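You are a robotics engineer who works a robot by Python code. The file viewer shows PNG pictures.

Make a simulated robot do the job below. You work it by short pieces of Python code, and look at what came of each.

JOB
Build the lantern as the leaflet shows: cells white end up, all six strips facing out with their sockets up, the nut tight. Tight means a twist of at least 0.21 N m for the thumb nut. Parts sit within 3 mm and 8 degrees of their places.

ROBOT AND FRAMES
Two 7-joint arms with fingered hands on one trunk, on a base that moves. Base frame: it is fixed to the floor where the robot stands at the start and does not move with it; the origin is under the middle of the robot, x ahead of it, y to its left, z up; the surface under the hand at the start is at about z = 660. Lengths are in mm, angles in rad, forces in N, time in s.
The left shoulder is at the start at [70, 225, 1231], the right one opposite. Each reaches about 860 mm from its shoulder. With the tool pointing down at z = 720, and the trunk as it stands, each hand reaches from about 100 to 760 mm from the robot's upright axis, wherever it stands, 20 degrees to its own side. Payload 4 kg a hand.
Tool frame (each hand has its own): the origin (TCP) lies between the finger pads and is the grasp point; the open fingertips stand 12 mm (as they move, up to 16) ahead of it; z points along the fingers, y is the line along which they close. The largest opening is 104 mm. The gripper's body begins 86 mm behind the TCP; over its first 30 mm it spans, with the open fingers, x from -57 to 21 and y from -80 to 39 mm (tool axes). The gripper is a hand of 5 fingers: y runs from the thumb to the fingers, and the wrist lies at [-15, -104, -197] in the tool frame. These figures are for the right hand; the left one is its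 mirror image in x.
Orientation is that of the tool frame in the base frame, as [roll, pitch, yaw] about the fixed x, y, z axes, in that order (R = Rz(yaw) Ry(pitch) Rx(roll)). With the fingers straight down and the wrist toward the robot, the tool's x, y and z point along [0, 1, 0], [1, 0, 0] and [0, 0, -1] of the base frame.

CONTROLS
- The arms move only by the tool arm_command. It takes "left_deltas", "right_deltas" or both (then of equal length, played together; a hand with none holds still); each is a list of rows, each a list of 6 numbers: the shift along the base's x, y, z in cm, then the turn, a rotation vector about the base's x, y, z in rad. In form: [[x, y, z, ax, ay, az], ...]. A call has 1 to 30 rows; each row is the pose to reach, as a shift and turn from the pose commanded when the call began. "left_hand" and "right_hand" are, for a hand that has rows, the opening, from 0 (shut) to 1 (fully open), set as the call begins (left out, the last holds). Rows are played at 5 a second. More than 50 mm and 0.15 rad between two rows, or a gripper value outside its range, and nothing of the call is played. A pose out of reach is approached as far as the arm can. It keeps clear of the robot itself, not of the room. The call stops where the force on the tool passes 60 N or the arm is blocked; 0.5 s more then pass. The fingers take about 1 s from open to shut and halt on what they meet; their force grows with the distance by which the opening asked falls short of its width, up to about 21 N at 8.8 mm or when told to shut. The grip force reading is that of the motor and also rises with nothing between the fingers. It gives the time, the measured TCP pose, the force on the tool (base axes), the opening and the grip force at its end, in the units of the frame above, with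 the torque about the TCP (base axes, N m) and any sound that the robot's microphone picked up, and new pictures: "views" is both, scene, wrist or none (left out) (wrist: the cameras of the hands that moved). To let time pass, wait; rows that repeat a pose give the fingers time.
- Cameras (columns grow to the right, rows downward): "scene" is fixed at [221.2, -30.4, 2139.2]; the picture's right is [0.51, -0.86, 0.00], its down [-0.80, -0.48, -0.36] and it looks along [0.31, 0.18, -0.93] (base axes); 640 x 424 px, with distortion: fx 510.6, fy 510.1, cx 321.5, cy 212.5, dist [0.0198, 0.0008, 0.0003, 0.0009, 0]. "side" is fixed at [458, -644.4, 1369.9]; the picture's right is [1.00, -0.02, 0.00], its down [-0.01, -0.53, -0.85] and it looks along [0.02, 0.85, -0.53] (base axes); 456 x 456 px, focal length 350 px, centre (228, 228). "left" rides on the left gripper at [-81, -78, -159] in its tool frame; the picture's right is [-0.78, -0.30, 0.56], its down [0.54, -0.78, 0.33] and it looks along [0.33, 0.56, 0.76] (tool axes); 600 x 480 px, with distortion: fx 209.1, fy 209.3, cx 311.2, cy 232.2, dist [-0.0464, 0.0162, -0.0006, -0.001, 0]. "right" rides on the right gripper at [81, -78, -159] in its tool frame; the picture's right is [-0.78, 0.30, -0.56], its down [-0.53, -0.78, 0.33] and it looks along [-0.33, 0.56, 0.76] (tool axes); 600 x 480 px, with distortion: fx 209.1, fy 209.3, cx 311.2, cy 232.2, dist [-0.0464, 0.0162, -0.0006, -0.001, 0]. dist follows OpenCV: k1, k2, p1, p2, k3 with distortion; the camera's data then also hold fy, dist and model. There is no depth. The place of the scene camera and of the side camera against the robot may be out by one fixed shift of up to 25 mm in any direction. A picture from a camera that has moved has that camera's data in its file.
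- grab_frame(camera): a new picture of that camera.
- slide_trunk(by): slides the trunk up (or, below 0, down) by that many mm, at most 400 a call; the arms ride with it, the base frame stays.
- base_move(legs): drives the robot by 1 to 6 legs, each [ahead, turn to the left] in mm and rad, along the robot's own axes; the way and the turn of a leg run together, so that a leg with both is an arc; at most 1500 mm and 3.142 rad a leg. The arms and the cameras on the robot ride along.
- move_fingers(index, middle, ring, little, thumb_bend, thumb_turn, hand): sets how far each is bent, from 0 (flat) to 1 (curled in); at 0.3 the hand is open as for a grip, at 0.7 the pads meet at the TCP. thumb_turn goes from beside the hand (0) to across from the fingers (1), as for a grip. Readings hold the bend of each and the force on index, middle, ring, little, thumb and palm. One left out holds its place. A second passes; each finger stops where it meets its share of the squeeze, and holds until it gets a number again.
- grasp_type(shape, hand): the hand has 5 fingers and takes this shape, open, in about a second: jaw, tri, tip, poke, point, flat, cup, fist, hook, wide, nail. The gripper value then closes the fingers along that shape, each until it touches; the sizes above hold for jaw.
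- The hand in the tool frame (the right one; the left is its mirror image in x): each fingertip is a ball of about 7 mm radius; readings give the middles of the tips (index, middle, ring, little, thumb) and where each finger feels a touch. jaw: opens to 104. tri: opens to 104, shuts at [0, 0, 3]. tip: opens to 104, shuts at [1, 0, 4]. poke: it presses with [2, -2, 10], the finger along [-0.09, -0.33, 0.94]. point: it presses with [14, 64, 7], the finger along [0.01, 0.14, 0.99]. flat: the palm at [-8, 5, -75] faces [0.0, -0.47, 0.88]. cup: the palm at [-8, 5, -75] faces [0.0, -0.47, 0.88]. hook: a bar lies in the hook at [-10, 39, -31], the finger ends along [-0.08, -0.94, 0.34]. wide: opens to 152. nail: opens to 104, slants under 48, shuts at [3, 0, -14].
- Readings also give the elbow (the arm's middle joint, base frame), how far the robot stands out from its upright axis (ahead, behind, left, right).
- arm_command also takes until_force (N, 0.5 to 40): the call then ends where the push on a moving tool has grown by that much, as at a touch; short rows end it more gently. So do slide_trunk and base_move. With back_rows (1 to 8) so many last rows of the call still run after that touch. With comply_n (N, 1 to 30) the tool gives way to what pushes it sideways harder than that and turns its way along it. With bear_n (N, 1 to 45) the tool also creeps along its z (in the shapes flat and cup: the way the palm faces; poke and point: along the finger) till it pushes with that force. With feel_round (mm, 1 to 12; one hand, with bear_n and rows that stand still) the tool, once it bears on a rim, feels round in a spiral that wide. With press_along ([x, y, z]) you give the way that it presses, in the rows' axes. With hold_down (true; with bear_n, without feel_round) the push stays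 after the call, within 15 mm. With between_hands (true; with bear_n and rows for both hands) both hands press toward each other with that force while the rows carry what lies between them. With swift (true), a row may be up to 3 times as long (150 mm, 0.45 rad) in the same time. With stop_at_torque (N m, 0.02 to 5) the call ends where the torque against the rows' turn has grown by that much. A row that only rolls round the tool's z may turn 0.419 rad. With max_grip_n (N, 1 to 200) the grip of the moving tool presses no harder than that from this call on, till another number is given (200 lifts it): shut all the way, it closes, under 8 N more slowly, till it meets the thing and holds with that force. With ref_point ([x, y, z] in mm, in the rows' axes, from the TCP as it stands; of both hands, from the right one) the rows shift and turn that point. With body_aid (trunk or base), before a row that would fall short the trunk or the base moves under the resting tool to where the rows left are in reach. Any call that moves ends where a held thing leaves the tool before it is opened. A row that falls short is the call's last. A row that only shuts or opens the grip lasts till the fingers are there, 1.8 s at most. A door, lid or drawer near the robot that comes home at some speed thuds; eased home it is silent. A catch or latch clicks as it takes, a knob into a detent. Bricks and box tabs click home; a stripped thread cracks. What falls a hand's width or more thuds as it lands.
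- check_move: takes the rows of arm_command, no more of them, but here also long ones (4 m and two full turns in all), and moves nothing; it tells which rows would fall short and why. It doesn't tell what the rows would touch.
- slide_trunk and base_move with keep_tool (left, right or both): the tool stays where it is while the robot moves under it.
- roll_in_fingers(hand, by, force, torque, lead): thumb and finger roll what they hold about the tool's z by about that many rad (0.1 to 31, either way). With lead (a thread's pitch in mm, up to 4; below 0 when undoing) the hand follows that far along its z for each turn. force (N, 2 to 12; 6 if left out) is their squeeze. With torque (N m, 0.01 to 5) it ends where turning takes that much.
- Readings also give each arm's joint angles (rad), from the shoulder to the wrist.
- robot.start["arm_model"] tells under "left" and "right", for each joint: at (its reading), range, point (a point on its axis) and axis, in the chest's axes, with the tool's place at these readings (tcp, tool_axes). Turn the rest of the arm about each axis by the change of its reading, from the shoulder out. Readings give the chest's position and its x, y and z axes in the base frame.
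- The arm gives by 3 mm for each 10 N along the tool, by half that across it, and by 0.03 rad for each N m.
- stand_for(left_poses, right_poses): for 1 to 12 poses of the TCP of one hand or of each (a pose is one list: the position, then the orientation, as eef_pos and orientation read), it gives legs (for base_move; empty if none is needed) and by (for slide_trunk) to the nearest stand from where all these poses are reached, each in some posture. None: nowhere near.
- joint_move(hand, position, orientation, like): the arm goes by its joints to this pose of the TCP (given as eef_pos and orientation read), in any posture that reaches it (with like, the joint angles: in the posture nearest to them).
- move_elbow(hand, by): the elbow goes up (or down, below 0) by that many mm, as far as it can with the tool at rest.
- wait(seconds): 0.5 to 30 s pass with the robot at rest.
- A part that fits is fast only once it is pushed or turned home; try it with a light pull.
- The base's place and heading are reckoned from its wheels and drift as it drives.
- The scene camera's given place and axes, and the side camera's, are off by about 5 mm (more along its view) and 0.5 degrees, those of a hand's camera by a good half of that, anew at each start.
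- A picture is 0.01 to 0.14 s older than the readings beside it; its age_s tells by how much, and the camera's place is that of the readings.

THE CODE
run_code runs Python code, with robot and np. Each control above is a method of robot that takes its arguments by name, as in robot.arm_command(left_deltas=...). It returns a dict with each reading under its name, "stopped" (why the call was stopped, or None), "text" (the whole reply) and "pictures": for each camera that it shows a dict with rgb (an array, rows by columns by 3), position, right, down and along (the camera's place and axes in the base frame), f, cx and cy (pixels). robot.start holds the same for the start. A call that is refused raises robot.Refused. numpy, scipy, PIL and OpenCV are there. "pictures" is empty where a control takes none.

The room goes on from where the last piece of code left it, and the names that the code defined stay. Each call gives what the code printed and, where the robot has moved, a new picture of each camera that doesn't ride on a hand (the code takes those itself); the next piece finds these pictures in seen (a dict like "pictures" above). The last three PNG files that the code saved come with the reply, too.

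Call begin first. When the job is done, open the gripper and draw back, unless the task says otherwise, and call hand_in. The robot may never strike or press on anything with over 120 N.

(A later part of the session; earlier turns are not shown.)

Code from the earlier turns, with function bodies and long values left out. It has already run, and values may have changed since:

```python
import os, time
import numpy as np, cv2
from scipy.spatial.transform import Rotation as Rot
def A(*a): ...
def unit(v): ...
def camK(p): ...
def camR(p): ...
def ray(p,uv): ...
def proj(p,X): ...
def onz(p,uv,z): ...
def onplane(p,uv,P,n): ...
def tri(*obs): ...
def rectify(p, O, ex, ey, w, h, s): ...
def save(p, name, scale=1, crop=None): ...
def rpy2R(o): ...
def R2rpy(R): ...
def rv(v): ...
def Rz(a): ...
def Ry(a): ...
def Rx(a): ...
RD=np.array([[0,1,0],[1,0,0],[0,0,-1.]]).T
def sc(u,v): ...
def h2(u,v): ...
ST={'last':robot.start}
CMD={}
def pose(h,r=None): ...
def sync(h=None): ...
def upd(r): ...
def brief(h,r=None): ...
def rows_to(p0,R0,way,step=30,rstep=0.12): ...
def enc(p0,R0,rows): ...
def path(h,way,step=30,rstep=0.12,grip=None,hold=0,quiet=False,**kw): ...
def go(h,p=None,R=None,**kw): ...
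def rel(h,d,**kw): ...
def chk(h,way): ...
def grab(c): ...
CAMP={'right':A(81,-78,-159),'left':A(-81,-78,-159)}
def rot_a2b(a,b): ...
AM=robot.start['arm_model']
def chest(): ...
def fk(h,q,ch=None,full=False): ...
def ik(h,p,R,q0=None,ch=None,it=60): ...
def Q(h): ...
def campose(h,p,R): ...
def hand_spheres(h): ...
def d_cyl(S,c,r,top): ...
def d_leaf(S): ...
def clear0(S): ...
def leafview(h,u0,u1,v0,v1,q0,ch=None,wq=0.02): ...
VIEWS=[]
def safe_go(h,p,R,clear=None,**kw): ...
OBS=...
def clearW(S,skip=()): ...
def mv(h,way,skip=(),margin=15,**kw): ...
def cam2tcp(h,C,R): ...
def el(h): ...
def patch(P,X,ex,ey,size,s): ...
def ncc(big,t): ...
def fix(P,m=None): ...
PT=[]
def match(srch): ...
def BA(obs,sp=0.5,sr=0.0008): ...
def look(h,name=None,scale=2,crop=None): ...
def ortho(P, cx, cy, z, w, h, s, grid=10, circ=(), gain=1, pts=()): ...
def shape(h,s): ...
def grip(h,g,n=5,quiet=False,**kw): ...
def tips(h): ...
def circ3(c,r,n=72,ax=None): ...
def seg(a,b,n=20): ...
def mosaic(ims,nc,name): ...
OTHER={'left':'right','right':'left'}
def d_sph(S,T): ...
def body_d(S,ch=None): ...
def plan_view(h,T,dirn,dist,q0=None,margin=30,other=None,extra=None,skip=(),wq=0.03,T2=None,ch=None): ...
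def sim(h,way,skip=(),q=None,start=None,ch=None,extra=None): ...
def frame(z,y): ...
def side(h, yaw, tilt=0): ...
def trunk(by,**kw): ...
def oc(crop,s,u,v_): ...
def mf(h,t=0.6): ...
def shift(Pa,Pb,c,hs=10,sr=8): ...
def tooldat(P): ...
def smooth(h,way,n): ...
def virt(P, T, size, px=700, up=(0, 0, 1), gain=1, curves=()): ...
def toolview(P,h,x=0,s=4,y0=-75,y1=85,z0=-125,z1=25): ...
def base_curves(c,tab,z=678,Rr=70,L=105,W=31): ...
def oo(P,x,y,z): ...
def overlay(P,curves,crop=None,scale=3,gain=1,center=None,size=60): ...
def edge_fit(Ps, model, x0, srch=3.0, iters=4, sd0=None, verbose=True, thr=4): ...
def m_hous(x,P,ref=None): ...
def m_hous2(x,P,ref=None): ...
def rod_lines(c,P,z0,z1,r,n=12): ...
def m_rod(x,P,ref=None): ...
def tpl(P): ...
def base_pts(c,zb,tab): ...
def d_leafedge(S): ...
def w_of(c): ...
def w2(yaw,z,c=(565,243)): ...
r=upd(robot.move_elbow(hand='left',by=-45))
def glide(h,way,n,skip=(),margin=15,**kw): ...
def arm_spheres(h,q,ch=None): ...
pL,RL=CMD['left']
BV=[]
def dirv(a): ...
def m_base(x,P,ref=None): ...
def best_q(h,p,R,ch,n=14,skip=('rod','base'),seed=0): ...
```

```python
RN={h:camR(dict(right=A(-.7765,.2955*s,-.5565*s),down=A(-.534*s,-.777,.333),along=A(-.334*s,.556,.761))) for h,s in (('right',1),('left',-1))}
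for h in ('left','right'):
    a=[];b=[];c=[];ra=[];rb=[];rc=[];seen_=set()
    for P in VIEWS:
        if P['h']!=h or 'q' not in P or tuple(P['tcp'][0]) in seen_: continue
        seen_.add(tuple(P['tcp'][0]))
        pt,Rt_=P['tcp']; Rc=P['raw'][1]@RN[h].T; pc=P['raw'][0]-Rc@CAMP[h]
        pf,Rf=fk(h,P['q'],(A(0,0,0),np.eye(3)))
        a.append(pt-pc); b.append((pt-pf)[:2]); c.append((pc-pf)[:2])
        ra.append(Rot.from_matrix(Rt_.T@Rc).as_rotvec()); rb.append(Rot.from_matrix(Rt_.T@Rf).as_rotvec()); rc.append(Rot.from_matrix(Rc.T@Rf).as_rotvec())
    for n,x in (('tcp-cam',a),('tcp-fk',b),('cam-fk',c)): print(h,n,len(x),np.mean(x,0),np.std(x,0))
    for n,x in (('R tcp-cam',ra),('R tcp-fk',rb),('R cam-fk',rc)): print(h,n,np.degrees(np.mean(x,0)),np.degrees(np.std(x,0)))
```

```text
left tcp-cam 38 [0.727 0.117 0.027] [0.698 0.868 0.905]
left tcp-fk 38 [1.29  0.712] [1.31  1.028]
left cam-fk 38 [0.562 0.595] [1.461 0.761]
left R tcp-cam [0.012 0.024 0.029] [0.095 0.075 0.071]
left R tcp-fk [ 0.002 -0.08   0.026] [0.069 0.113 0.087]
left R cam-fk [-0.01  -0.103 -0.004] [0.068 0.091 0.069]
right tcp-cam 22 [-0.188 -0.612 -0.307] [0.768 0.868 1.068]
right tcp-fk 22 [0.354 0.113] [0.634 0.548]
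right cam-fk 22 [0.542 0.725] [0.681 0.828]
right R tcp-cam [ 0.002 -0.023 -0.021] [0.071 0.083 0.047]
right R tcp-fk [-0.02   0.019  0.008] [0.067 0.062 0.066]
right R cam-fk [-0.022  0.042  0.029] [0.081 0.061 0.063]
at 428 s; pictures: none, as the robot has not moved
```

```python
CAMN={}
for h in ('left','right'):
    CAMN[h]=np.mean([(P['raw'][0]-P['tcp'][0])@P['tcp'][1] for P in VIEWS if P['h']==h and 'tcp' in P],0); print(h,CAMN[h])
def fuse(P):
    h=P['h']; pt,Rt_=P['tcp']; pr,Rr=P.get('raw0',P['raw'])
    Rc=Rr@RN[h].T; Rm=rv(0.5*Rot.from_matrix(Rc@Rt_.T).as_rotvec())@Rt_
    pm=0.6*pt+0.4*(pr-Rm@CAMN[h])
    if 'fk' in P:
        pf,Rf=P['fk']; pm=0.7*pm+0.3*pf; Rm=rv(0.3*Rot.from_matrix(Rf@Rm.T).as_rotvec())@Rm
    o=dict(P); o['raw0']=(pr,Rr); o['raw']=(pm+Rm@CAMN[h],Rm@RN[h]); o['pose']=(pm,Rm); return fix(o)
def look(h,name=None,scale=2,crop=None):
    P=dict(grab(h)); P['h']=h; P['id']=len(VIEWS); P=fix(P)
    if h in ('left','right'): P['tcp']=pose(h); P['q']=Q(h); P['fk']=fk(h,Q(h)); P=fuse(P)
    VIEWS.append(P)
    if len(VIEWS)>120 and VIEWS[-60]['id']>20: VIEWS[-60]=dict(h='gone',id=0)
    if name: save(P,name,scale,crop)
    return P
def tooldat(P):
    h=P['h']; o=dict(P); o['raw']=(CAMN[h],RN[h]); return fix(o)
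VIEWS[:]=[fuse(P) if 'tcp' in P else P for P in VIEWS]; v=VIEWS
BV=[fuse(P) for P in BV]
def m_sock(x,P,ref=None):
    cx,cy,tab,zt,rs,zs,ro,ri=x
    c=A(cx,cy,0); out=[circ3((cx,cy,zt),70,72)]
    for k in range(4):
        s=c+dirv(tab+45+90*k)*rs+A(0,0,zs); out+=[circ3(s,ro,20),circ3(s,ri,20)]
    return out
xb=edge_fit(BV,m_sock,[571.3,243.7,133.7,683,31.8,695.5,11.8,9.7],1.5,sd0=[10,10,10,10,3,10,.1,.1])
CELL=[]
def m_cell(x,P,ref=None): return [circ3(x[:3],x[3],24)]
for k in ('c1','c2','c3','c4'):
    X=[p[0] for p in PT if p[5]==k][0]
    CELL.append(edge_fit([v[i] for i in (5,6,7,10)],m_cell,list(X)+[9],2,sd0=[5,5,3,.3])[:3])
mosaic([overlay(P,m_sock(xb,P),center=(571,244,690),size=50,scale=7,gain=1.6) for P in BV]+[overlay(v[i],[circ3(c,9,24) for c in CELL],center=(338,-5,700),size=100,scale=3.5) for i in (6,10)],2,'o.png')
```

```text
left [ -80.822  -78.482 -159.4  ]
right [  81.688  -78.012 -159.374]
fit [571.32 244.05 133.72 681.81  31.82 693.47  10.68  10.45] n 443 med px 0.37
fit [324.62  69.16 731.21   9.38] n 99 med px 0.23
fit [333.39  20.13 728.75   9.51] n 74 med px 0.27
fit [342.48 -29.2  729.72   9.34] n 75 med px 0.24
fit [351.45 -78.38 729.88   9.31] n 75 med px 0.25
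at 428 s; pictures: o.png
```

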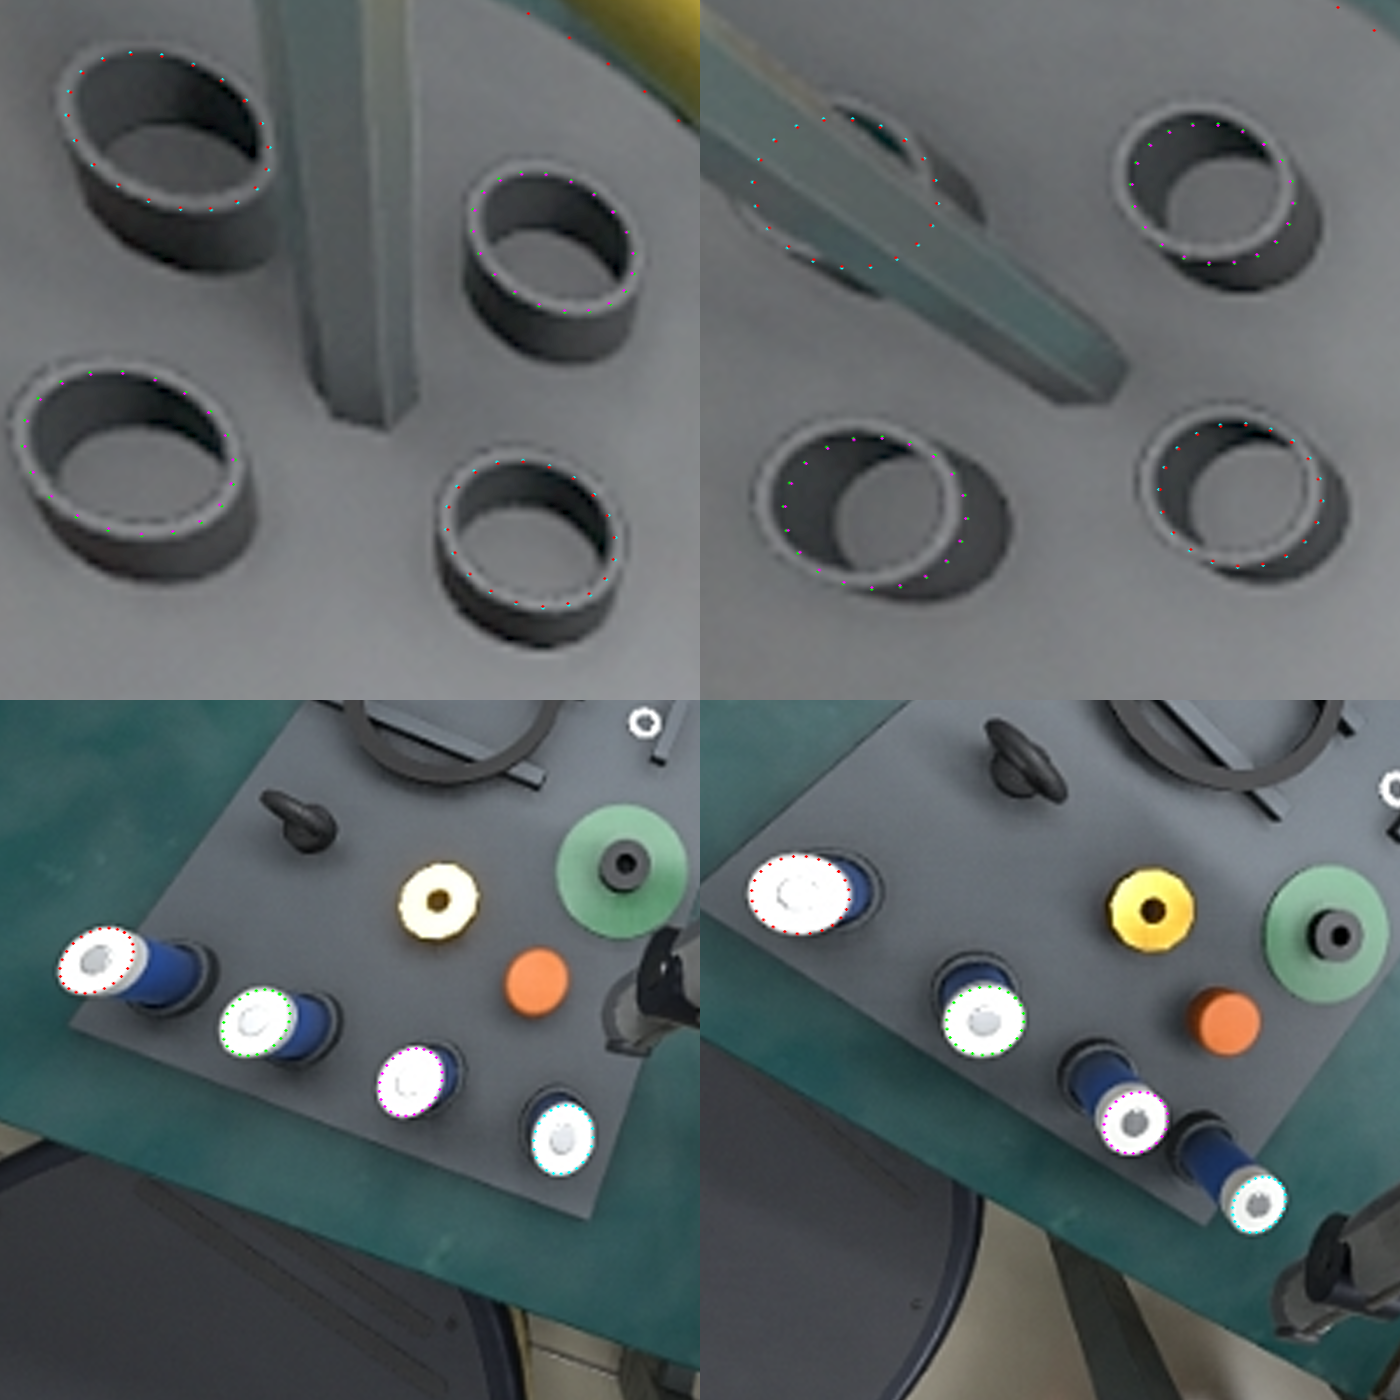

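```python
def hand_spheres(h):
    s=1 if h=='right' else -1
    T=np.array(ST['last'][h+'_fingertips'],float)*A(s,1,1); sh=ST['last'][h+'_shape']
    H=[]
    for i,x in enumerate((7,-10,-27,-43)):
        t=T[i]; mcp=A(x,38-2*i,-76-2*i)
        H+=[(*t,8),(*mcp,13)]
        if t[2]<-38: H+=[(x,5,-36,10),(x,35,-36,10)]
        else:
            pip=A(x,min(t[1]+32,max(66,t[1]+5)),t[2]-42); H+=[(*(t+A(0,9,-14)),9),(*pip,10),(*((pip+mcp)/2),10)]
    t=T[4]
    H+=[(*t,8),(0,t[1]-10,t[2]-20,11),(0,-30+t[1]*0.3,-52,13),(3,-28+t[1]*0.15,-78,18)]
    H+=[(4,5,-92,19),(-17,5,-92,19),(-38,5,-92,19),(0,-25,-108,23),(-32,-25,-108,23),(-15,-48,-128,36),(-15,-71,-153,44),(-15,-104,-197,52),(81,-78,-159,24),(45,-80,-165,16)]
    H=np.array(H,float); H[:,0]*=s; return H
LC=A(571.3,243.2,0); TAB=133.7
OBS['rod']=(LC[:2],6,1092); OBS['base']=(LC[:2],71,697); OBS.pop('cells')
for i,c in enumerate(CELL): OBS['cell%d'%i]=(c[:2],9.5,731)
OBS['mat']=((430,10),110,700)
SOCK={k:LC+dirv(TAB+45+90*i)*31.8 for i,k in enumerate(('front','right','far','left'))}; print(SOCK)
mv('right',[(A(560,30,850),None),(A(540,-120,930),Rz(30)@RD)],quiet=True)
grip('left',0.36,4,quiet=True); shape('right','tri'); grip('right',0.36,4,quiet=True)
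def cellpose(h,c,z,zd,tilt=68):
    R=side(h,zd,tilt); return (A(c[0],c[1],z)-R[:,2]*3.5,R)
ch=(A(0,0,1200),np.eye(3))
for nm,h,c,z,zd in [('pick1','left',CELL[0],716,-80),('pick2','left',CELL[1],716,-80),('pick3','left',CELL[2],716,-80),('far','left',SOCK['far'],733,-145),('left','left',SOCK['left'],733,-85),('front','left',SOCK['front'],733,-30),('pick4','right',CELL[3],716,90),('right','right',SOCK['right'],733,90)]:
    p,R=cellpose(h,c,z,zd); print(nm,best_q(h,p,R,ch,8,skip=('cell0','cell1','cell2','cell3','mat','base','table')))
```

```text
{'front': array([539.508, 243.921,   0.   ]), 'right': array([570.579, 211.408,   0.   ]), 'far': array([603.092, 242.479,   0.   ]), 'left': array([572.021, 274.992,   0.   ])}
pick1 (np.float64(22.465733597774047), 'housing', array([-0.351,  0.43 , -0.653,  2.137, -0.283, -0.955,  1.185]))
pick2 (np.float64(56.32370761229559), 'housing', array([ 0.408,  0.603, -1.528,  2.066, -0.285, -1.266,  1.944]))
pick3 (np.float64(66.62928536756087), 'housing', array([ 0.482,  0.446, -1.584,  1.971, -0.244, -1.338,  1.97 ]))
far (np.float64(13.154746957611007), 'rod', array([ 0.978,  0.4  , -0.962,  0.385,  1.828, -1.253, -1.192]))
left (np.float64(24.341696602737237), 'rod', array([ 0.227,  0.555, -0.258,  1.473,  0.772, -0.858,  0.314]))
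front (np.float64(9.019641189127658), 'rod', array([ 0.563,  0.722, -1.149,  1.73 ,  0.066, -1.388,  2.241]))
pick4 (np.float64(-32.44725108185946), 'glass', array([-0.487, -0.232, -0.046,  2.09 ,  0.2  , -0.981, -0.071]))
right (np.float64(20.69945867285925), 'rod', array([ 0.601, -0.341, -0.81 ,  0.848, -0.111, -0.824,  1.098]))
at 438 s; pictures: scene, side
```

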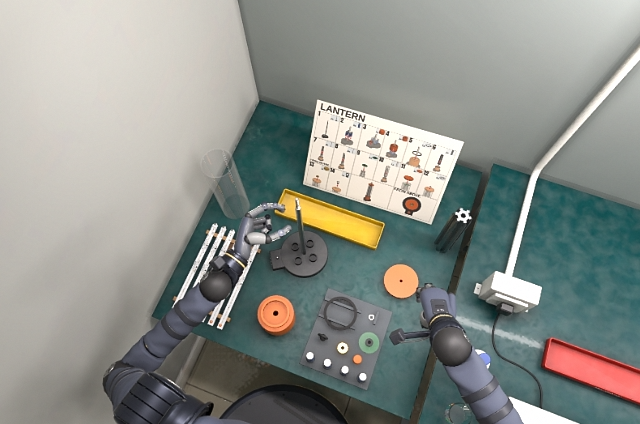

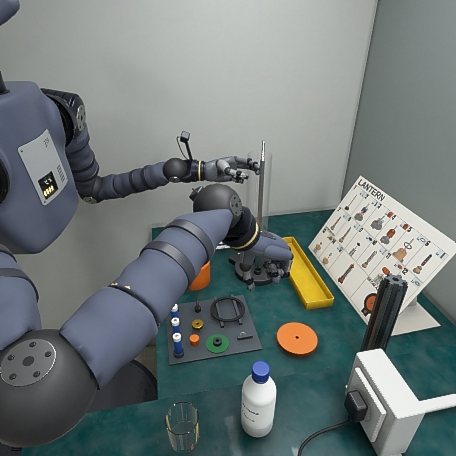

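```python
def simseq(h,segs,q=None,start=None,ch=None,verbose=True):
    q=Q(h) if q is None else q; st=start or CMD[h]
    for way,skip in segs:
        if isinstance(way,tuple): way=[way]
        m,e,q=sim(h,way,skip,q=q,start=st,ch=ch); st=way[-1]
        S=arm_spheres(h,q,ch)[0]
        if verbose: print(st[0].round(),m,e,q.round(2),'elbow',fk(h,q,ch,True)[2][3].round(),'body %.0f'%body_d(S,ch))
    return q,st
CS=('cell0','cell1','cell2','cell3','mat')
segs=[([(A(480,260,950),side('left',-55,35)),(A(400,150,860),side('left',-80,68))],()),
 (cellpose('left',CELL[0],770,-80),()),(cellpose('left',CELL[0],716,-80),CS),(cellpose('left',CELL[0],840,-80),CS),
 (cellpose('left',(480,260),840,-85),()),(cellpose('left',(570,310),790,-110),()),(cellpose('left',(612,275),770,-140),()),(cellpose('left',SOCK['far'],760,-145),()),(cellpose('left',SOCK['far'],733,-145),())]
simseq('left',segs);
```

```text
[400. 150. 860.] (-89.3, 'lwall') 0.0126 [ 0.28  0.95 -0.74  2.45  0.36 -1.29  1.44] elbow [139. 486. 978.] body 137
[324.  70. 773.] (-19.9, 'lwall') 0.0177 [ 0.09  0.71 -1.07  2.39 -0.2  -1.33  1.57] elbow [101. 428. 910.] body 36
[324.  70. 719.] (22.1, 'lwall') 0.0 [ 0.04  0.71 -1.1   2.23 -0.28 -1.17  1.63] elbow [ 89. 426. 907.] body 36
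[324.  70. 843.] (22.0, 'lwall') 0.1129 [ 0.64  0.73 -1.45  2.45  0.04 -1.54  1.86] elbow [226. 431. 963.] body 59
[480. 261. 843.] (-68.4, 'lwall') 0.1007 [ 1.74  1.26 -2.29  2.1   0.57 -0.51  1.65] elbow [ 183.  536. 1175.] body 273
[570. 311. 793.] (-59.5, 'lwall') 0.0007 [ 1.35  1.06 -1.89  1.39  2.26 -0.47 -0.41] elbow [ 243.  503. 1124.] body 323
[613. 276. 773.] (-12.7, 'lwall') 0.0003 [ 1.22  0.64 -1.67  0.7   2.44 -1.08 -1.06] elbow [ 327.  408. 1073.] body 277
[604. 243. 763.] (13.1, 'rod') 0.0009 [ 1.21  0.61 -1.68  0.73  2.43 -1.07 -1.08] elbow [ 333.  397. 1068.] body 272
[604. 243. 736.] (13.2, 'rod') 0.0001 [ 1.16  0.54 -1.66  0.6   2.45 -1.09 -1.15] elbow [ 337.  378. 1050.] body 260
at 438 s; pictures: none, as the robot has not moved
```

```python
def qcost(h,q,ch,skip,qref,So=None):
    S=arm_spheres(h,q,ch)[0]; lo,hi=np.array(AM[h]['range']).T
    Sa=S[-10:]
    c=clearW(Sa,skip)[0]; b=body_d(S,ch)
    if So is not None: c=min(c,d_sph(Sa,So))
    m=np.minimum(q-lo,hi-q); m[1]+=0.15; m[3]+=0.1
    return (max(0,100-c)/35)**2+(max(0,50-b)/30)**2+((np.maximum(0,0.55-m)/0.25)**2).sum()+0.15*((q-qref)**2).sum()
def opt_q(h,p,R,q0,ch=None,skip=(),qref=None,So=None):
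    qref=q0 if qref is None else qref
    q,e=ik(h,p,R,q0,ch,it=100)
    if e>3e-3: return q,e,1e9
    best=(qcost(h,q,ch,skip,qref,So),q)
    for sg in (1,-1):
        qq=q.copy(); prev=None
        for k in range(22):
            pp,RR,pts,axs=fk(h,qq,ch,True); J=np.r_[np.cross(axs,pp-pts).T/300,axs.T]; n=np.linalg.svd(J)[2][-1]
            n=n*sg*np.sign(n[2]+1e-9) if prev is None else n*np.sign(n@prev); prev=n
            qn,e2=ik(h,p,R,qq+0.15*n,ch,it=8)
            if e2>3e-3 or np.linalg.norm(qn-qq)<0.03: break
            qq=qn; c=qcost(h,qq,ch,skip,qref,So)
            if c<best[0]: best=(c,qq)
            if c>best[0]+6: break
    return best[1],e,best[0]
def plan(h,way,skip=(),q=None,start=None,ch=None,step=110,rstep=0.5,verbose=True):
    if isinstance(way,tuple): way=[way]
    q=Q(h) if q is None else q; out=[]; m=(1e9,''); mb=1e9
    So=arm_spheres(OTHER[h],Q(OTHER[h]),ch)[0]
    for p,R in rows_to(*(start or CMD[h]),way,step,rstep):
        qn,e,c=opt_q(h,p,R,q,ch,skip,So=So)
        if e>3e-3: raise RuntimeError('no IK at %s'%p)
        for t in np.linspace(0,1,7)[1:]:
            S=arm_spheres(h,q+(qn-q)*t,ch)[0]; m=min(m,clearW(S,skip),(d_sph(S,So),'arm')); mb=min(mb,body_d(S,ch))
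        q=qn; out.append((p,R,q))
    if verbose: print('plan',len(out),p.round(),'clear %.0f %s'%m,'body %.0f'%mb,q.round(2),'elbow',fk(h,q,ch,True)[2][3].round())
    return out,m[0]
def jgo(h,way,skip=(),margin=20,quiet=False,**kw):
    out,m=plan(h,way,skip,verbose=not quiet,**kw)
    if m<margin: raise RuntimeError('CLEAR %.0f'%m)
    for p,R,q in out:
        r=upd(robot.joint_move(hand=h,position=list(map(float,p)),orientation=list(map(float,R2rpy(R))),like=list(map(float,q))))
        CMD[h]=(p,R); dq=np.abs(Q(h)-q).max()
        if r['stopped']: sync(h); raise RuntimeError('stopped '+r['stopped'])
        c=clearW(arm_spheres(h,Q(h))[0],skip)
        if dq>0.25: 
            print('posture differs',dq,Q(h),q,c)
            if c[0]<margin+15 or dq>0.6: raise RuntimeError('posture')
    if not quiet: brief(h)
ch=(A(0,0,1230),np.eye(3)); st=(CMD['left'][0]+A(0,0,62),CMD['left'][1]); q=Q('left')
for way,skip in [([(A(490,290,960),side('left',-75,40)),(A(420,180,850),side('left',-125,68))],()),(cellpose('left',CELL[0],770,-135),()),(cellpose('left',CELL[0],716,-135),CS),
  (cellpose('left',CELL[0],840,-135),CS),(cellpose('left',(480,290),840,-120),()),(cellpose('left',(580,310),790,-130),()),(cellpose('left',(612,275),770,-140),()),(cellpose('left',SOCK['far'],733,-145),())]:
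    o,m=plan('left',way,skip,q=q,start=st,ch=ch); q=o[-1][2]; st=o[-1][:2]
```

```text
plan 4 [420. 180. 850.] clear 29 rod body 140 [ 0.01  0.4  -0.    1.98  0.99 -1.47 -0.23] elbow [ 94. 353. 926.]
plan 2 [326.  70. 773.] clear 32 cell0 body 82 [-0.21  0.26 -0.25  2.03  0.78 -1.3  -0.34] elbow [ 22. 305. 913.]
plan 1 [326.  70. 719.] clear 39 housing body 82 [-0.22  0.25 -0.26  1.87  0.8  -1.17 -0.47] elbow [ 18. 300. 912.]
plan 2 [326.  70. 843.] clear 44 housing body 82 [-0.12  0.36 -0.29  2.22  0.82 -1.41 -0.12] elbow [ 50. 335. 919.]
plan 3 [481. 291. 843.] clear 28 rod body 107 [ 0.17  0.43  0.2   1.65  1.06 -1.54 -0.45] elbow [139. 366. 939.]
plan 2 [581. 311. 793.] clear -18 tube body 170 [ 0.62  0.46 -0.08  0.89  1.15 -1.42 -0.86] elbow [257. 369. 999.]
plan 1 [613. 276. 773.] clear -20 tube body 207 [ 0.95  0.33 -0.19  0.3   1.12 -1.37 -1.22] elbow [ 336.  328. 1063.]
Traceback (most recent call last):
  File "code64", line 52, in <module>
    o,m=plan('left',way,skip,q=q,start=st,ch=ch); q=o[-1][2]; st=o[-1][:2]
        ~~~~^^^^^^^^^^^^^^^^^^^^^^^^^^^^^^^^^^^^
  File "code64", line 31, in plan
    if e>3e-3: raise RuntimeError('no IK at %s'%p)
               ^^^^^^^^^^^^^^^^^^^^^^^^^^^^^^^^^^^
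RuntimeError: no IK at [604.166 243.231 736.245]
at 438 s; pictures: none, as the robot has not moved
```

```python
shape('left','jaw')
Rt=side('left',10,5); zt=Rt[:,2]
pg=A(593.7,512.1,880); pre=pg-zt*80
t0=ST['last']['clock']
jgo('left',[(A(490,380,960),side('left',-15,5)),(A(490,480,900),Rt)],margin=15); el('left'); print(ST['last']['clock']-t0)
mv('left',(pre,Rt),step=10,margin=10,hold=2); el('left')
P=look('left')
def m_tube(x,P,ref=None): return [circ3((x[0],x[1],x[2]),42.5,60)]+rod_lines(x,P,800,950,42.5,20)
save(overlay(P,m_tube([593.7,512.1,960.5],P),(250,170,520,400),3.5,1.0),'o.png')
```

```text
plan 4 [490. 480. 900.] clear 33 lwall body 48 [-0.18  0.02  0.37  2.   -0.91 -0.58  2.47] elbow [ 27. 239. 841.]
L t=444 p [488.6, 479.4, 900.8] F [-0.5, 0.0, 0.3] T [-0.02, 0.01, 0.02] gap 101.9 grip 0.0 ff [0.0, 0.1, 0.0, 0.0, 0.1, 0.0]  
  q [-0.257  0.244  0.218  2.005 -0.948 -0.784  2.707] elbow [5.7, 307.9, 857.4] out [601.0, 270.0, 552.0, 524.0] chest z 1167.3 clear (np.float64(31.88211802858249), 'lwall')
4.5
L t=445 p [515.2, 499.5, 886.1] F [0.3, 0.7, -0.2] T [0.01, -0.03, 0.04] gap 101.9 grip 0.1 ff [0.0, 0.1, 0.0, 0.0, 0.1, 0.0]  
  q [-0.166  0.225  0.258  1.881 -0.951 -0.698  2.693] elbow [35.8, 303.1, 846.4] out [601.0, 270.0, 571.0, 525.0] chest z 1167.2 clear (np.float64(18.41892380321953), 'lwall')
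at 445 s; pictures: scene, side, o.png
```

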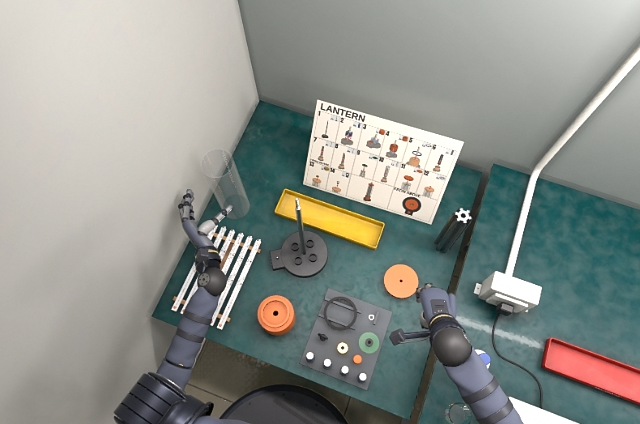

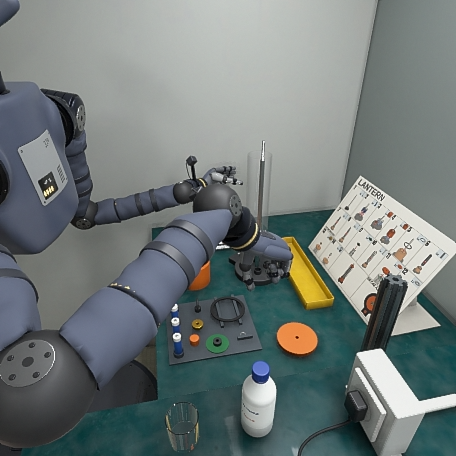

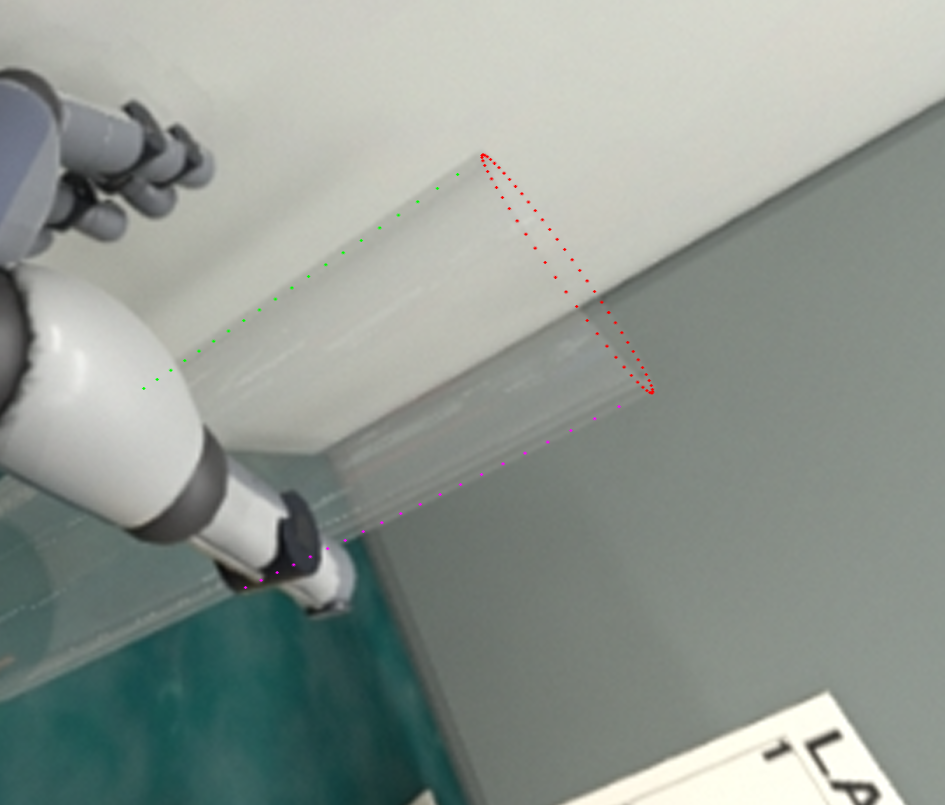

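```python
r=mv('left',(pg,Rt),skip=('tube',),step=5,until_force=1.5,margin=10)
assert not r['stopped']
grip('left',0,10,max_grip_n=8); print(ST['last'].get('left_touch'))
assert 78<ST['last']['left_finger_gap']<92
rel('left',(0,0,10),step=2,hold=1); F=mf('left'); print(F)
assert -4<F[2]<-1
glide('left',(A(775,530,890),side('left',5,5)),16,skip=('tube',),margin=10); el('left')
r=rel('left',(0,0,-14),step=1.5,until_force=3)
grip('left',1,6); sync('left')
pL,RL=CMD['left']; OBS['tube']=((pL[0],pL[1]),43,961)
mv('left',(pL-RL[:,2]*80,None),skip=('tube',),step=10,margin=10)
P=look('left'); save(overlay(P,m_tube([pL[0],pL[1],960.5],P),(250,170,520,400),2.5,1.0),'o.png')
```

```text
L t=449 p [592.8, 511.1, 881.3] F [1.0, -0.1, -1.0] T [0.0, 0.01, 0.0] gap 101.9 grip 0.1 ff [0.0, 0.0, 0.0, 0.0, 0.0, 0.1]  
L t=451 p [594.9, 513.2, 880.4] F [-0.8, 1.2, -0.1] T [0.02, 0.03, 0.02] gap 81.7 grip 7.7 ff [2.5, 3.4, 1.7, 0.6, 7.8, 0.1]  
[[-7.2, 41.9, -2.6], [11.1, 41.8, 2.8], [27.6, 41.5, -0.1], [41.5, 37.8, -10.9], [-0.6, -44.1, 3.7]]
L t=453 p [593.1, 510.7, 890.8] F [0.4, 0.7, -2.5] T [0.01, 0.02, 0.0] gap 80.7 grip 7.7 ff [2.5, 2.7, 1.2, 2.2, 8.2, 0.0]  
[-0.52  0.11 -2.51]
Traceback (most recent call last):
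  File "code66", line 8, in <module>
    glide('left',(A(775,530,890),side('left',5,5)),16,skip=('tube',),margin=10); el('left')
    ~~~~~^^^^^^^^^^^^^^^^^^^^^^^^^^^^^^^^^^^^^^^^^^^^^^^^^^^^^^^^^^^^^^^^^^^^^^
  File "code57", line 7, in glide
    if m[0]<margin or e>0.01: raise RuntimeError('CLEAR %s %s'%(m,e))
                              ^^^^^^^^^^^^^^^^^^^^^^^^^^^^^^^^^^^^^^^
RuntimeError: CLEAR (20.0, 'lwall') 0.1033
at 453 s; pictures: scene, side
```

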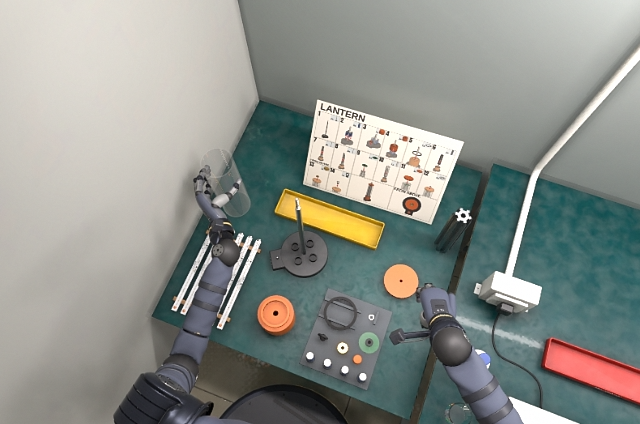

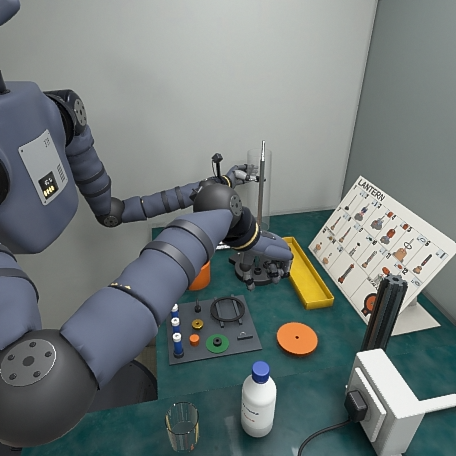

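```python
mv('right',(A(540,-110,990),None),quiet=True)
trunk(-70,keep_tool='left'); el('left'); el('right'); print(pose('left')[0])
way=[(A(770,528,890),side('left',5,5))]
print(sim('left',way,('tube',)),chk('left',way)[:200])
glide('left',way,16,skip=('tube',),margin=10); el('left')
r=rel('left',(0,0,-14),step=1.5,until_force=3)
grip('left',1,6); sync('left')
pL,RL=CMD['left']; OBS['tube']=((pL[0],pL[1]),43,961)
mv('left',(pL-RL[:,2]*80,None),skip=('tube',),step=10,margin=10)
P=look('left'); save(overlay(P,m_tube([pL[0],pL[1],960.5],P),(250,170,520,400),2.5,1.0),'o.png')
```

```text
trunk [-0.0, -0.1, 1099.3] None
  q [ 0.117  0.321  0.197  1.796 -0.752 -0.827  2.463] elbow [127.8, 334.7, 791.9] out [616.0, 270.0, 577.0, 516.0] chest z 1099.3 clear (np.float64(-7.2037004199278485), 'tube')
  q [ 1.332  0.782 -1.218  1.967 -2.039  1.271 -2.505] elbow [312.7, -444.6, 1049.1] out [616.0, 270.0, 577.0, 516.0] chest z 1099.3 clear (np.float64(115.73247309835675), 'bottle')
[593.  510.8 891.1]
((22.3, 'lwall'), 0.0002, array([ 0.68 ,  0.324,  0.07 ,  0.995, -0.987, -0.542,  2.693])) every row is in reach
left fingertips at the last pose, as now bent (base frame): [[772.0, 575.0, 895.0], [770.0, 575.0, 878.0], [764.0, 576.0, 860.0], [752.0, 569.0, 848.0], [778.0, 480.0, 890.0]]
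L t=460 p [770.1, 528.5, 888.7] F [-0.2, -0.2, -2.9] T [0.0, 0.01, 0.05] gap 81.4 grip 7.4 ff [1.8, 2.5, 1.2, 2.2, 7.3, 0.0]  
  q [ 0.679  0.319  0.08   0.997 -0.991 -0.534  2.69 ] elbow [281.7, 330.5, 868.0] out [787.0, 270.0, 598.0, 516.0] chest z 1096.6 clear (np.float64(-12.779028454152396), 'tube')
L t=462 p [771.9, 530.5, 881.4] F [0.2, 0.4, -1.6] T [0.05, 0.01, -0.01] gap 81.4 grip 7.4 ff [2.0, 2.7, 1.1, 2.1, 7.3, 0.1] STOP: stopped in row 9 (left hand): the force on the tool changed by as much as was asked; the commanded pose now lies on the row's line, as far along as the tool got 
L t=468 p [771.8, 528.6, 881.8] F [0.4, 0.3, 0.5] T [0.0, -0.02, 0.02] gap 96.4 grip 0.1 ff [0.0, 0.0, 0.1, 0.1, 0.1, 0.0]  
L t=471 p [689.4, 525.1, 888.2] F [0.6, -0.2, -0.4] T [-0.01, 0.0, -0.03] gap 96.4 grip 0.0 ff [0.0, 0.0, 0.1, 0.1, 0.0, 0.0]
at 472 s; pictures: scene, side, o.png
```

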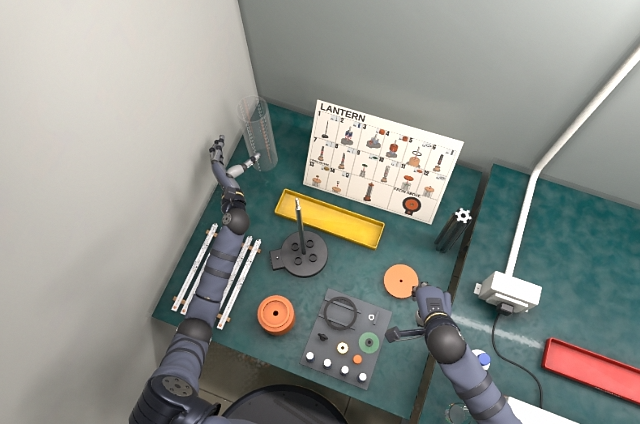

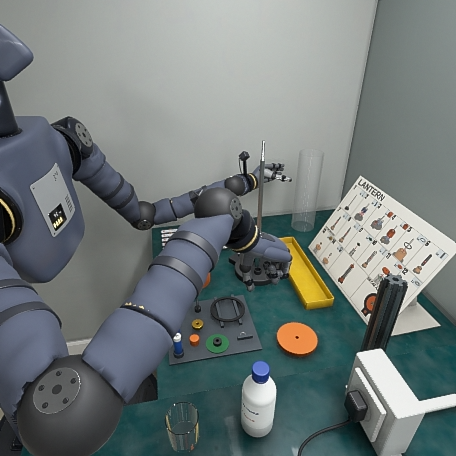

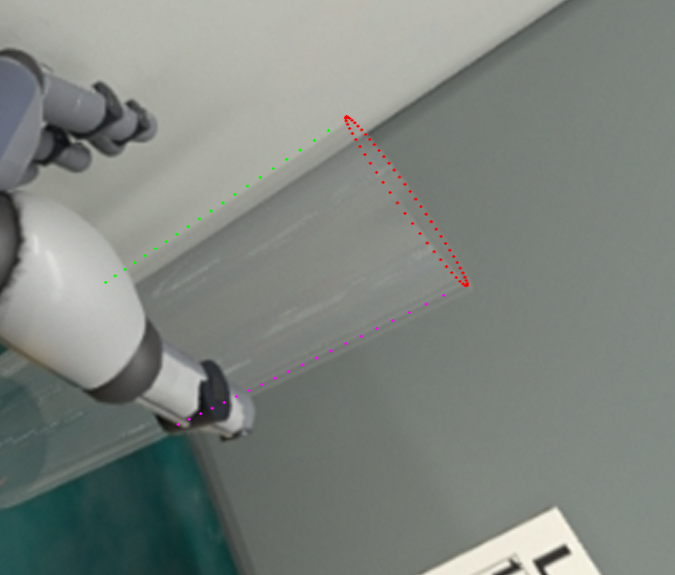

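```python
mv('left',(A(600,440,900),side('left',-10,15)),step=20); shape('left','tri'); grip('left',0.36,4,quiet=True)
trunk(50)
q=Q('left'); st=CMD['left']; ch=None
for way,skip in [([(A(490,330,900),side('left',-60,45)),(A(420,180,850),side('left',-125,68))],()),(cellpose('left',CELL[0],770,-135),()),(cellpose('left',CELL[0],716,-135),CS),
  (cellpose('left',CELL[0],840,-135),CS),(cellpose('left',(480,290),840,-120),()),(cellpose('left',(580,310),790,-130),()),(cellpose('left',(612,275),770,-140),()),(cellpose('left',SOCK['far'],733,-145),())]:
    o,m=plan('left',way,skip,q=q,start=st,ch=ch); q=o[-1][2]; st=o[-1][:2]
```

```text
L t=476 p [598.8, 440.7, 900.4] F [0.4, -0.1, -1.4] T [0.03, 0.02, -0.01] gap 96.3 grip 0.1 ff [0.0, 0.0, 0.1, 0.0, 0.0, 0.0]  
trunk [0.9, 0.4, 1146.3] None
plan 6 [420. 180. 850.] clear 46 rod body 143 [ 0.14  0.47  0.02  2.13  1.08 -1.63 -0.02] elbow [132. 374. 857.]
plan 2 [326.  70. 773.] clear 32 cell0 body 97 [-0.12  0.33 -0.27  2.25  0.82 -1.47 -0.11] elbow [ 53. 328. 833.]
plan 1 [326.  70. 719.] clear 39 housing body 93 [-0.18  0.32 -0.28  2.12  0.8  -1.32 -0.23] elbow [ 34. 325. 833.]
plan 2 [326.  70. 843.] clear 44 housing body 94 [ 0.05  0.41 -0.29  2.38  0.91 -1.59  0.13] elbow [104. 350. 842.]
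plan 3 [481. 291. 843.] clear 28 rod body 124 [ 0.26  0.49  0.22  1.8   1.11 -1.7  -0.27] elbow [164. 383. 871.]
plan 2 [581. 311. 793.] clear 13 rod body 188 [ 0.63  0.53 -0.08  1.13  1.19 -1.55 -0.65] elbow [255. 389. 926.]
plan 1 [613. 276. 773.] clear 27 rod body 224 [ 0.86  0.49 -0.41  0.79  1.36 -1.47 -0.87] elbow [305. 374. 967.]
plan 1 [604. 243. 736.] clear 13 rod body 237 [ 0.93  0.53 -0.86  0.72  1.72 -1.29 -0.96] elbow [313. 380. 983.]
at 481 s; pictures: scene, side
```

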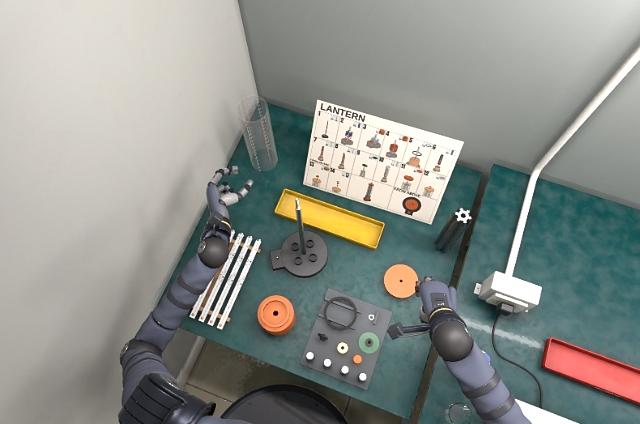

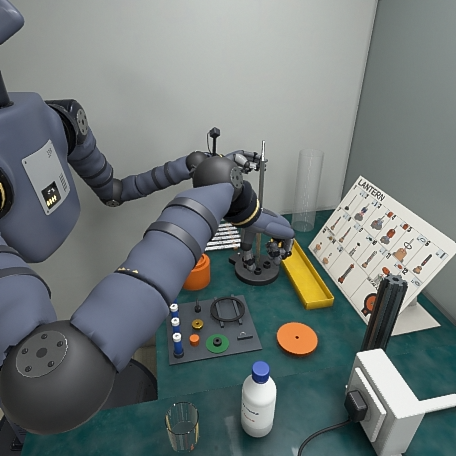

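```python
jgo('left',[(A(490,330,900),side('left',-60,45)),(A(420,180,850),side('left',-125,68))]); el('left')
jgo('left',cellpose('left',CELL[0],775,-135)); el('left')
mv('left',cellpose('left',CELL[0],750,-135),skip=CS,step=10,hold=2)
P=look('left')
def cell_curves(x,P,ref=None,L=65):
    c=A(x[:3]); return [circ3(c,9.3,24)]+rod_lines(c,P,c[2]-L+14,c[2]-3,9.2,14)
x=edge_fit([dict(P,nomask=1)],lambda x,P,ref=None:[circ3(x[:3],9.3,24)],list(CELL[0][:2])+[730.3],3,sd0=[5,5,.01])
save(overlay(P,cell_curves(x,P),center=CELL[0]-A(0,0,20),size=70,scale=6),'o.png')
```

```text
plan 6 [420. 180. 850.] clear 46 rod body 143 [ 0.14  0.47  0.02  2.13  1.08 -1.63 -0.02] elbow [132. 374. 857.]
Traceback (most recent call last):
  File "code69", line 2, in <module>
    jgo('left',[(A(490,330,900),side('left',-60,45)),(A(420,180,850),side('left',-125,68))]); el('left')
    ~~~^^^^^^^^^^^^^^^^^^^^^^^^^^^^^^^^^^^^^^^^^^^^^^^^^^^^^^^^^^^^^^^^^^^^^^^^^^^^^^^^^^^^^
  File "code64", line 43, in jgo
    if r['stopped']: sync(h); raise RuntimeError('stopped '+r['stopped'])
                              ^^^^^^^^^^^^^^^^^^^^^^^^^^^^^^^^^^^^^^^^^^^
RuntimeError: stopped stopped (left hand): the arm was blocked (forearm on something outside); the commanded pose is now the measured one
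at 482 s; pictures: scene, side
```

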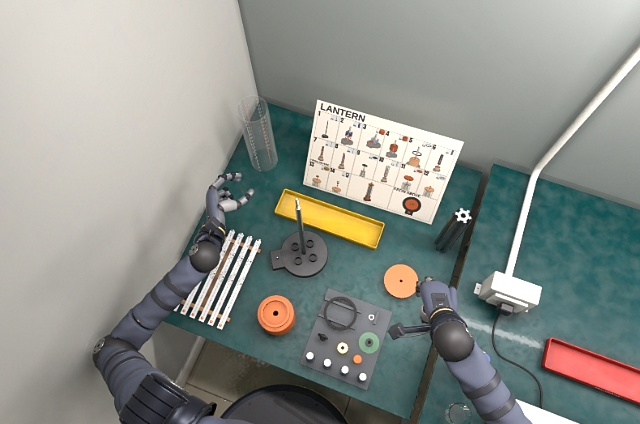

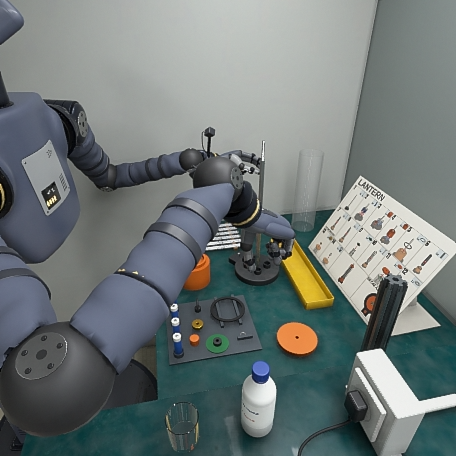

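```python
el('left'); qhit=Q('left'); print(pose('left')[0])
r=upd(robot.move_elbow(hand='left',by=-45)); print(r['stopped']); el('left'); sync('left')
st0=(A(600,440,950),side('left',-10,15))
print([ (p.round(),) for p,R in rows_to(*st0,[(A(490,330,900),side('left',-60,45))],110,0.5)])
```

```text
q [-0.052  0.752  0.059  2.033 -0.106 -0.857  2.215] elbow [76.7, 449.5, 906.9] out [608.0, 270.0, 526.0, 518.0] chest z 1146.9 clear (np.float64(-2.29369833384429), 'lwall')
[582.8 424.7 943.6]
None
  q [-0.016  0.524  0.197  2.033 -0.024 -0.841  1.887] elbow [85.9, 392.4, 862.6] out [608.0, 270.0, 496.0, 517.0] chest z 1147.7 clear (np.float64(53.95464114822417), 'lwall')
[(array([563., 403., 933.]),), (array([527., 367., 917.]),), (array([490., 330., 900.]),)]
at 483 s; pictures: scene, side
```

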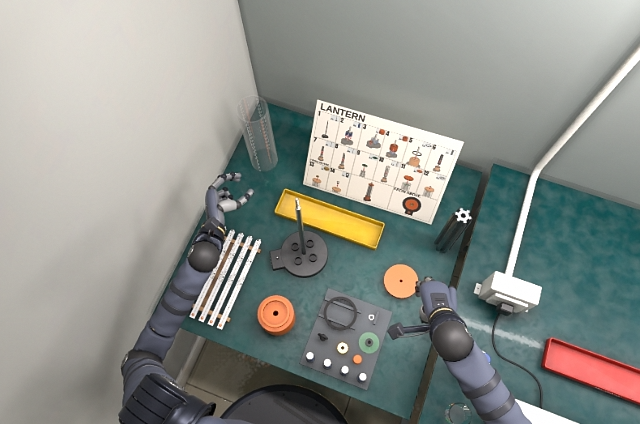

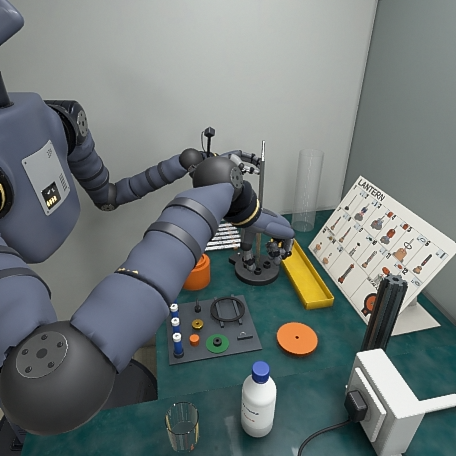

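```python
del jgo
def elbow_q(h,q,by,ch=None):
    p,R,pts,axs=fk(h,q,ch,True); z0=pts[3][2]; qq=q.copy(); z=z0
    for k in range(60):
        pp,RR,pts,axs=fk(h,qq,ch,True); J=np.r_[np.cross(axs,pp-pts).T/300,axs.T]; n=np.linalg.svd(J)[2][-1]
        dz=(np.cross(axs[:3],pts[3]-pts[:3]).T@n[:3])[2]
        if abs(dz)<12: break
        st=np.clip((z0+by-z)/dz,-0.08,0.08)
        qn,e=ik(h,p,R,qq+st*n,ch,it=6)
        if e>3e-3: break
        qq=qn; z=fk(h,qq,ch,True)[2][3][2]
        if abs(z-z0-by)<1: break
    return qq,z-z0
def arm_clear(h,q,ch=None,skip=()):
    S=arm_spheres(h,q,ch)[0]; return clearW(S[-10:],skip)[0],body_d(S,ch)
def seg_eval(h,q,st,w,ch,skip):
    lo,hi=np.array(AM[h]['range']).T; c=1e9;b=1e9;em=0;jm=9
    for pp,RR in rows_to(*st,[w],30,0.15):
        q,e=ik(h,pp,RR,q,ch); em=max(em,e); a=arm_clear(h,q,ch,skip); c=min(c,a[0]); b=min(b,a[1])
        m=np.minimum(q-lo,hi-q); m[3]=9; m[1]+=0.15; jm=min(jm,m.min())
    cost=(max(0,70-c)/12)**2+(max(0,45-b)/20)**2+(max(0,0.3-jm)/0.08)**2+1e3*em
    return cost,c,b,q
def sgo(h,way,skip=(),margin=15,dry=None,quiet=False,seg=80,rseg=0.33,step=25,**kw):
    if isinstance(way,tuple): way=[way]
    q,st,ch=dry if dry else (Q(h),CMD[h],None)
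    if not dry:
        res=sgo(h,way,skip,margin,dry=(q,st,None),quiet=True,seg=seg,rseg=rseg)
        if res[3][0]<margin or res[4]>0.01: raise RuntimeError('DRY %s e=%.3f'%(res[3],res[4]))
    mm=(1e9,''); em=0; log=[]
    for w in rows_to(*st,way,seg,rseg):
        if not dry: q=Q(h); st=CMD[h]
        cost,c,b,qe=seg_eval(h,q,st,w,ch,skip); best=(cost,0,q,c)
        if cost>1.5:
            for by in (-8,-16,-28,-45,10,25):
                q2,dz=elbow_q(h,q,by,ch)
                if abs(dz)<4 or arm_clear(h,q2,ch,skip)[0]<min(45,arm_clear(h,q,ch,skip)[0]): continue
                c2=seg_eval(h,q2,st,w,ch,skip)
                if c2[0]+0.5+abs(dz)/100<best[0]: best=(c2[0]+0.5+abs(dz)/100,dz,q2,c2[1])
        if best[1]: log.append(int(best[1]))
        if dry:
            m,e,q=sim(h,[w],skip,q=best[2],start=st,ch=ch); mm=min(mm,m); em=max(em,e); st=w
        else:
            if best[1]:
                r=upd(robot.move_elbow(hand=h,by=float(best[1])))
                if r['stopped']: raise RuntimeError(r['stopped'])
            c=seg_eval(h,Q(h),st,w,None,skip)[1]
            if c<(32 if h=='left' else margin): raise RuntimeError('arm clearance %.0f'%c)
            mv(h,[w],skip=skip,margin=margin-4,quiet=True,step=step,**kw)
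    if dry:
        if not quiet: print('dry',st[0].round(),mm,round(em,3),'elbow moves',log,q.round(2),'elbow',fk(h,q,ch,True)[2][3].round(),'arm/body %.0f %.0f'%arm_clear(h,q,ch,skip))
        return q,st,ch,mm,em
    if not quiet: brief(h); el(h)
d=(Q('left'),CMD['left'],None); t0=time.time()
for way,skip in [([(A(530,350,900),side('left',-45,45)),(A(420,180,850),side('left',-125,68))],()),(cellpose('left',CELL[0],770,-135),()),(cellpose('left',CELL[0],716,-135),CS),
  (cellpose('left',CELL[0],840,-135),CS),(cellpose('left',(480,300),840,-120),()),(cellpose('left',(590,335),790,-125),()),(cellpose('left',(622,280),770,-140),()),(cellpose('left',SOCK['far'],733,-145),())]:
    d=sgo('left',way,skip,dry=d[:3])
print(time.time()-t0)
```

```text
dry [420. 180. 850.] (37.4, 'rod') 0 elbow moves [-37, -7, -15, -7] [ 0.14  0.51 -0.02  2.12  1.1  -1.58  0.  ] elbow [130. 387. 866.] arm/body 69 186
dry [326.  70. 773.] (32.2, 'cell0') 0 elbow moves [] [-0.1   0.38 -0.3   2.25  0.83 -1.42 -0.07] elbow [ 58. 342. 839.] arm/body 100 105
dry [326.  70. 719.] (39.2, 'housing') 0 elbow moves [] [-0.16  0.37 -0.32  2.11  0.81 -1.28 -0.19] elbow [ 39. 340. 839.] arm/body 100 100
dry [326.  70. 843.] (45.6, 'housing') 0 elbow moves [] [ 0.03  0.37 -0.27  2.38  0.9  -1.62  0.1 ] elbow [100. 340. 839.] arm/body 110 112
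dry [481. 301. 843.] (34.4, 'rod') 0 elbow moves [-15] [ 0.26  0.51  0.22  1.77  1.14 -1.68 -0.28] elbow [161. 392. 877.] arm/body 69 194
dry [591. 336. 793.] (28.5, 'rod') 0.0 elbow moves [] [ 0.64  0.49  0.03  1.07  1.09 -1.56 -0.67] elbow [260. 382. 927.] arm/body 85 218
dry [623. 281. 773.] (46.3, 'rod') 0.0 elbow moves [] [ 0.89  0.37 -0.12  0.67  1.07 -1.56 -0.96] elbow [322. 344. 968.] arm/body 95 223
dry [604. 243. 736.] (12.8, 'rod') 0 elbow moves [] [ 0.81  0.32 -0.14  0.72  1.06 -1.54 -1.01] elbow [312. 327. 946.] arm/body 70 204
1.6082549095153809
at 483 s; pictures: none, as the robot has not moved
```

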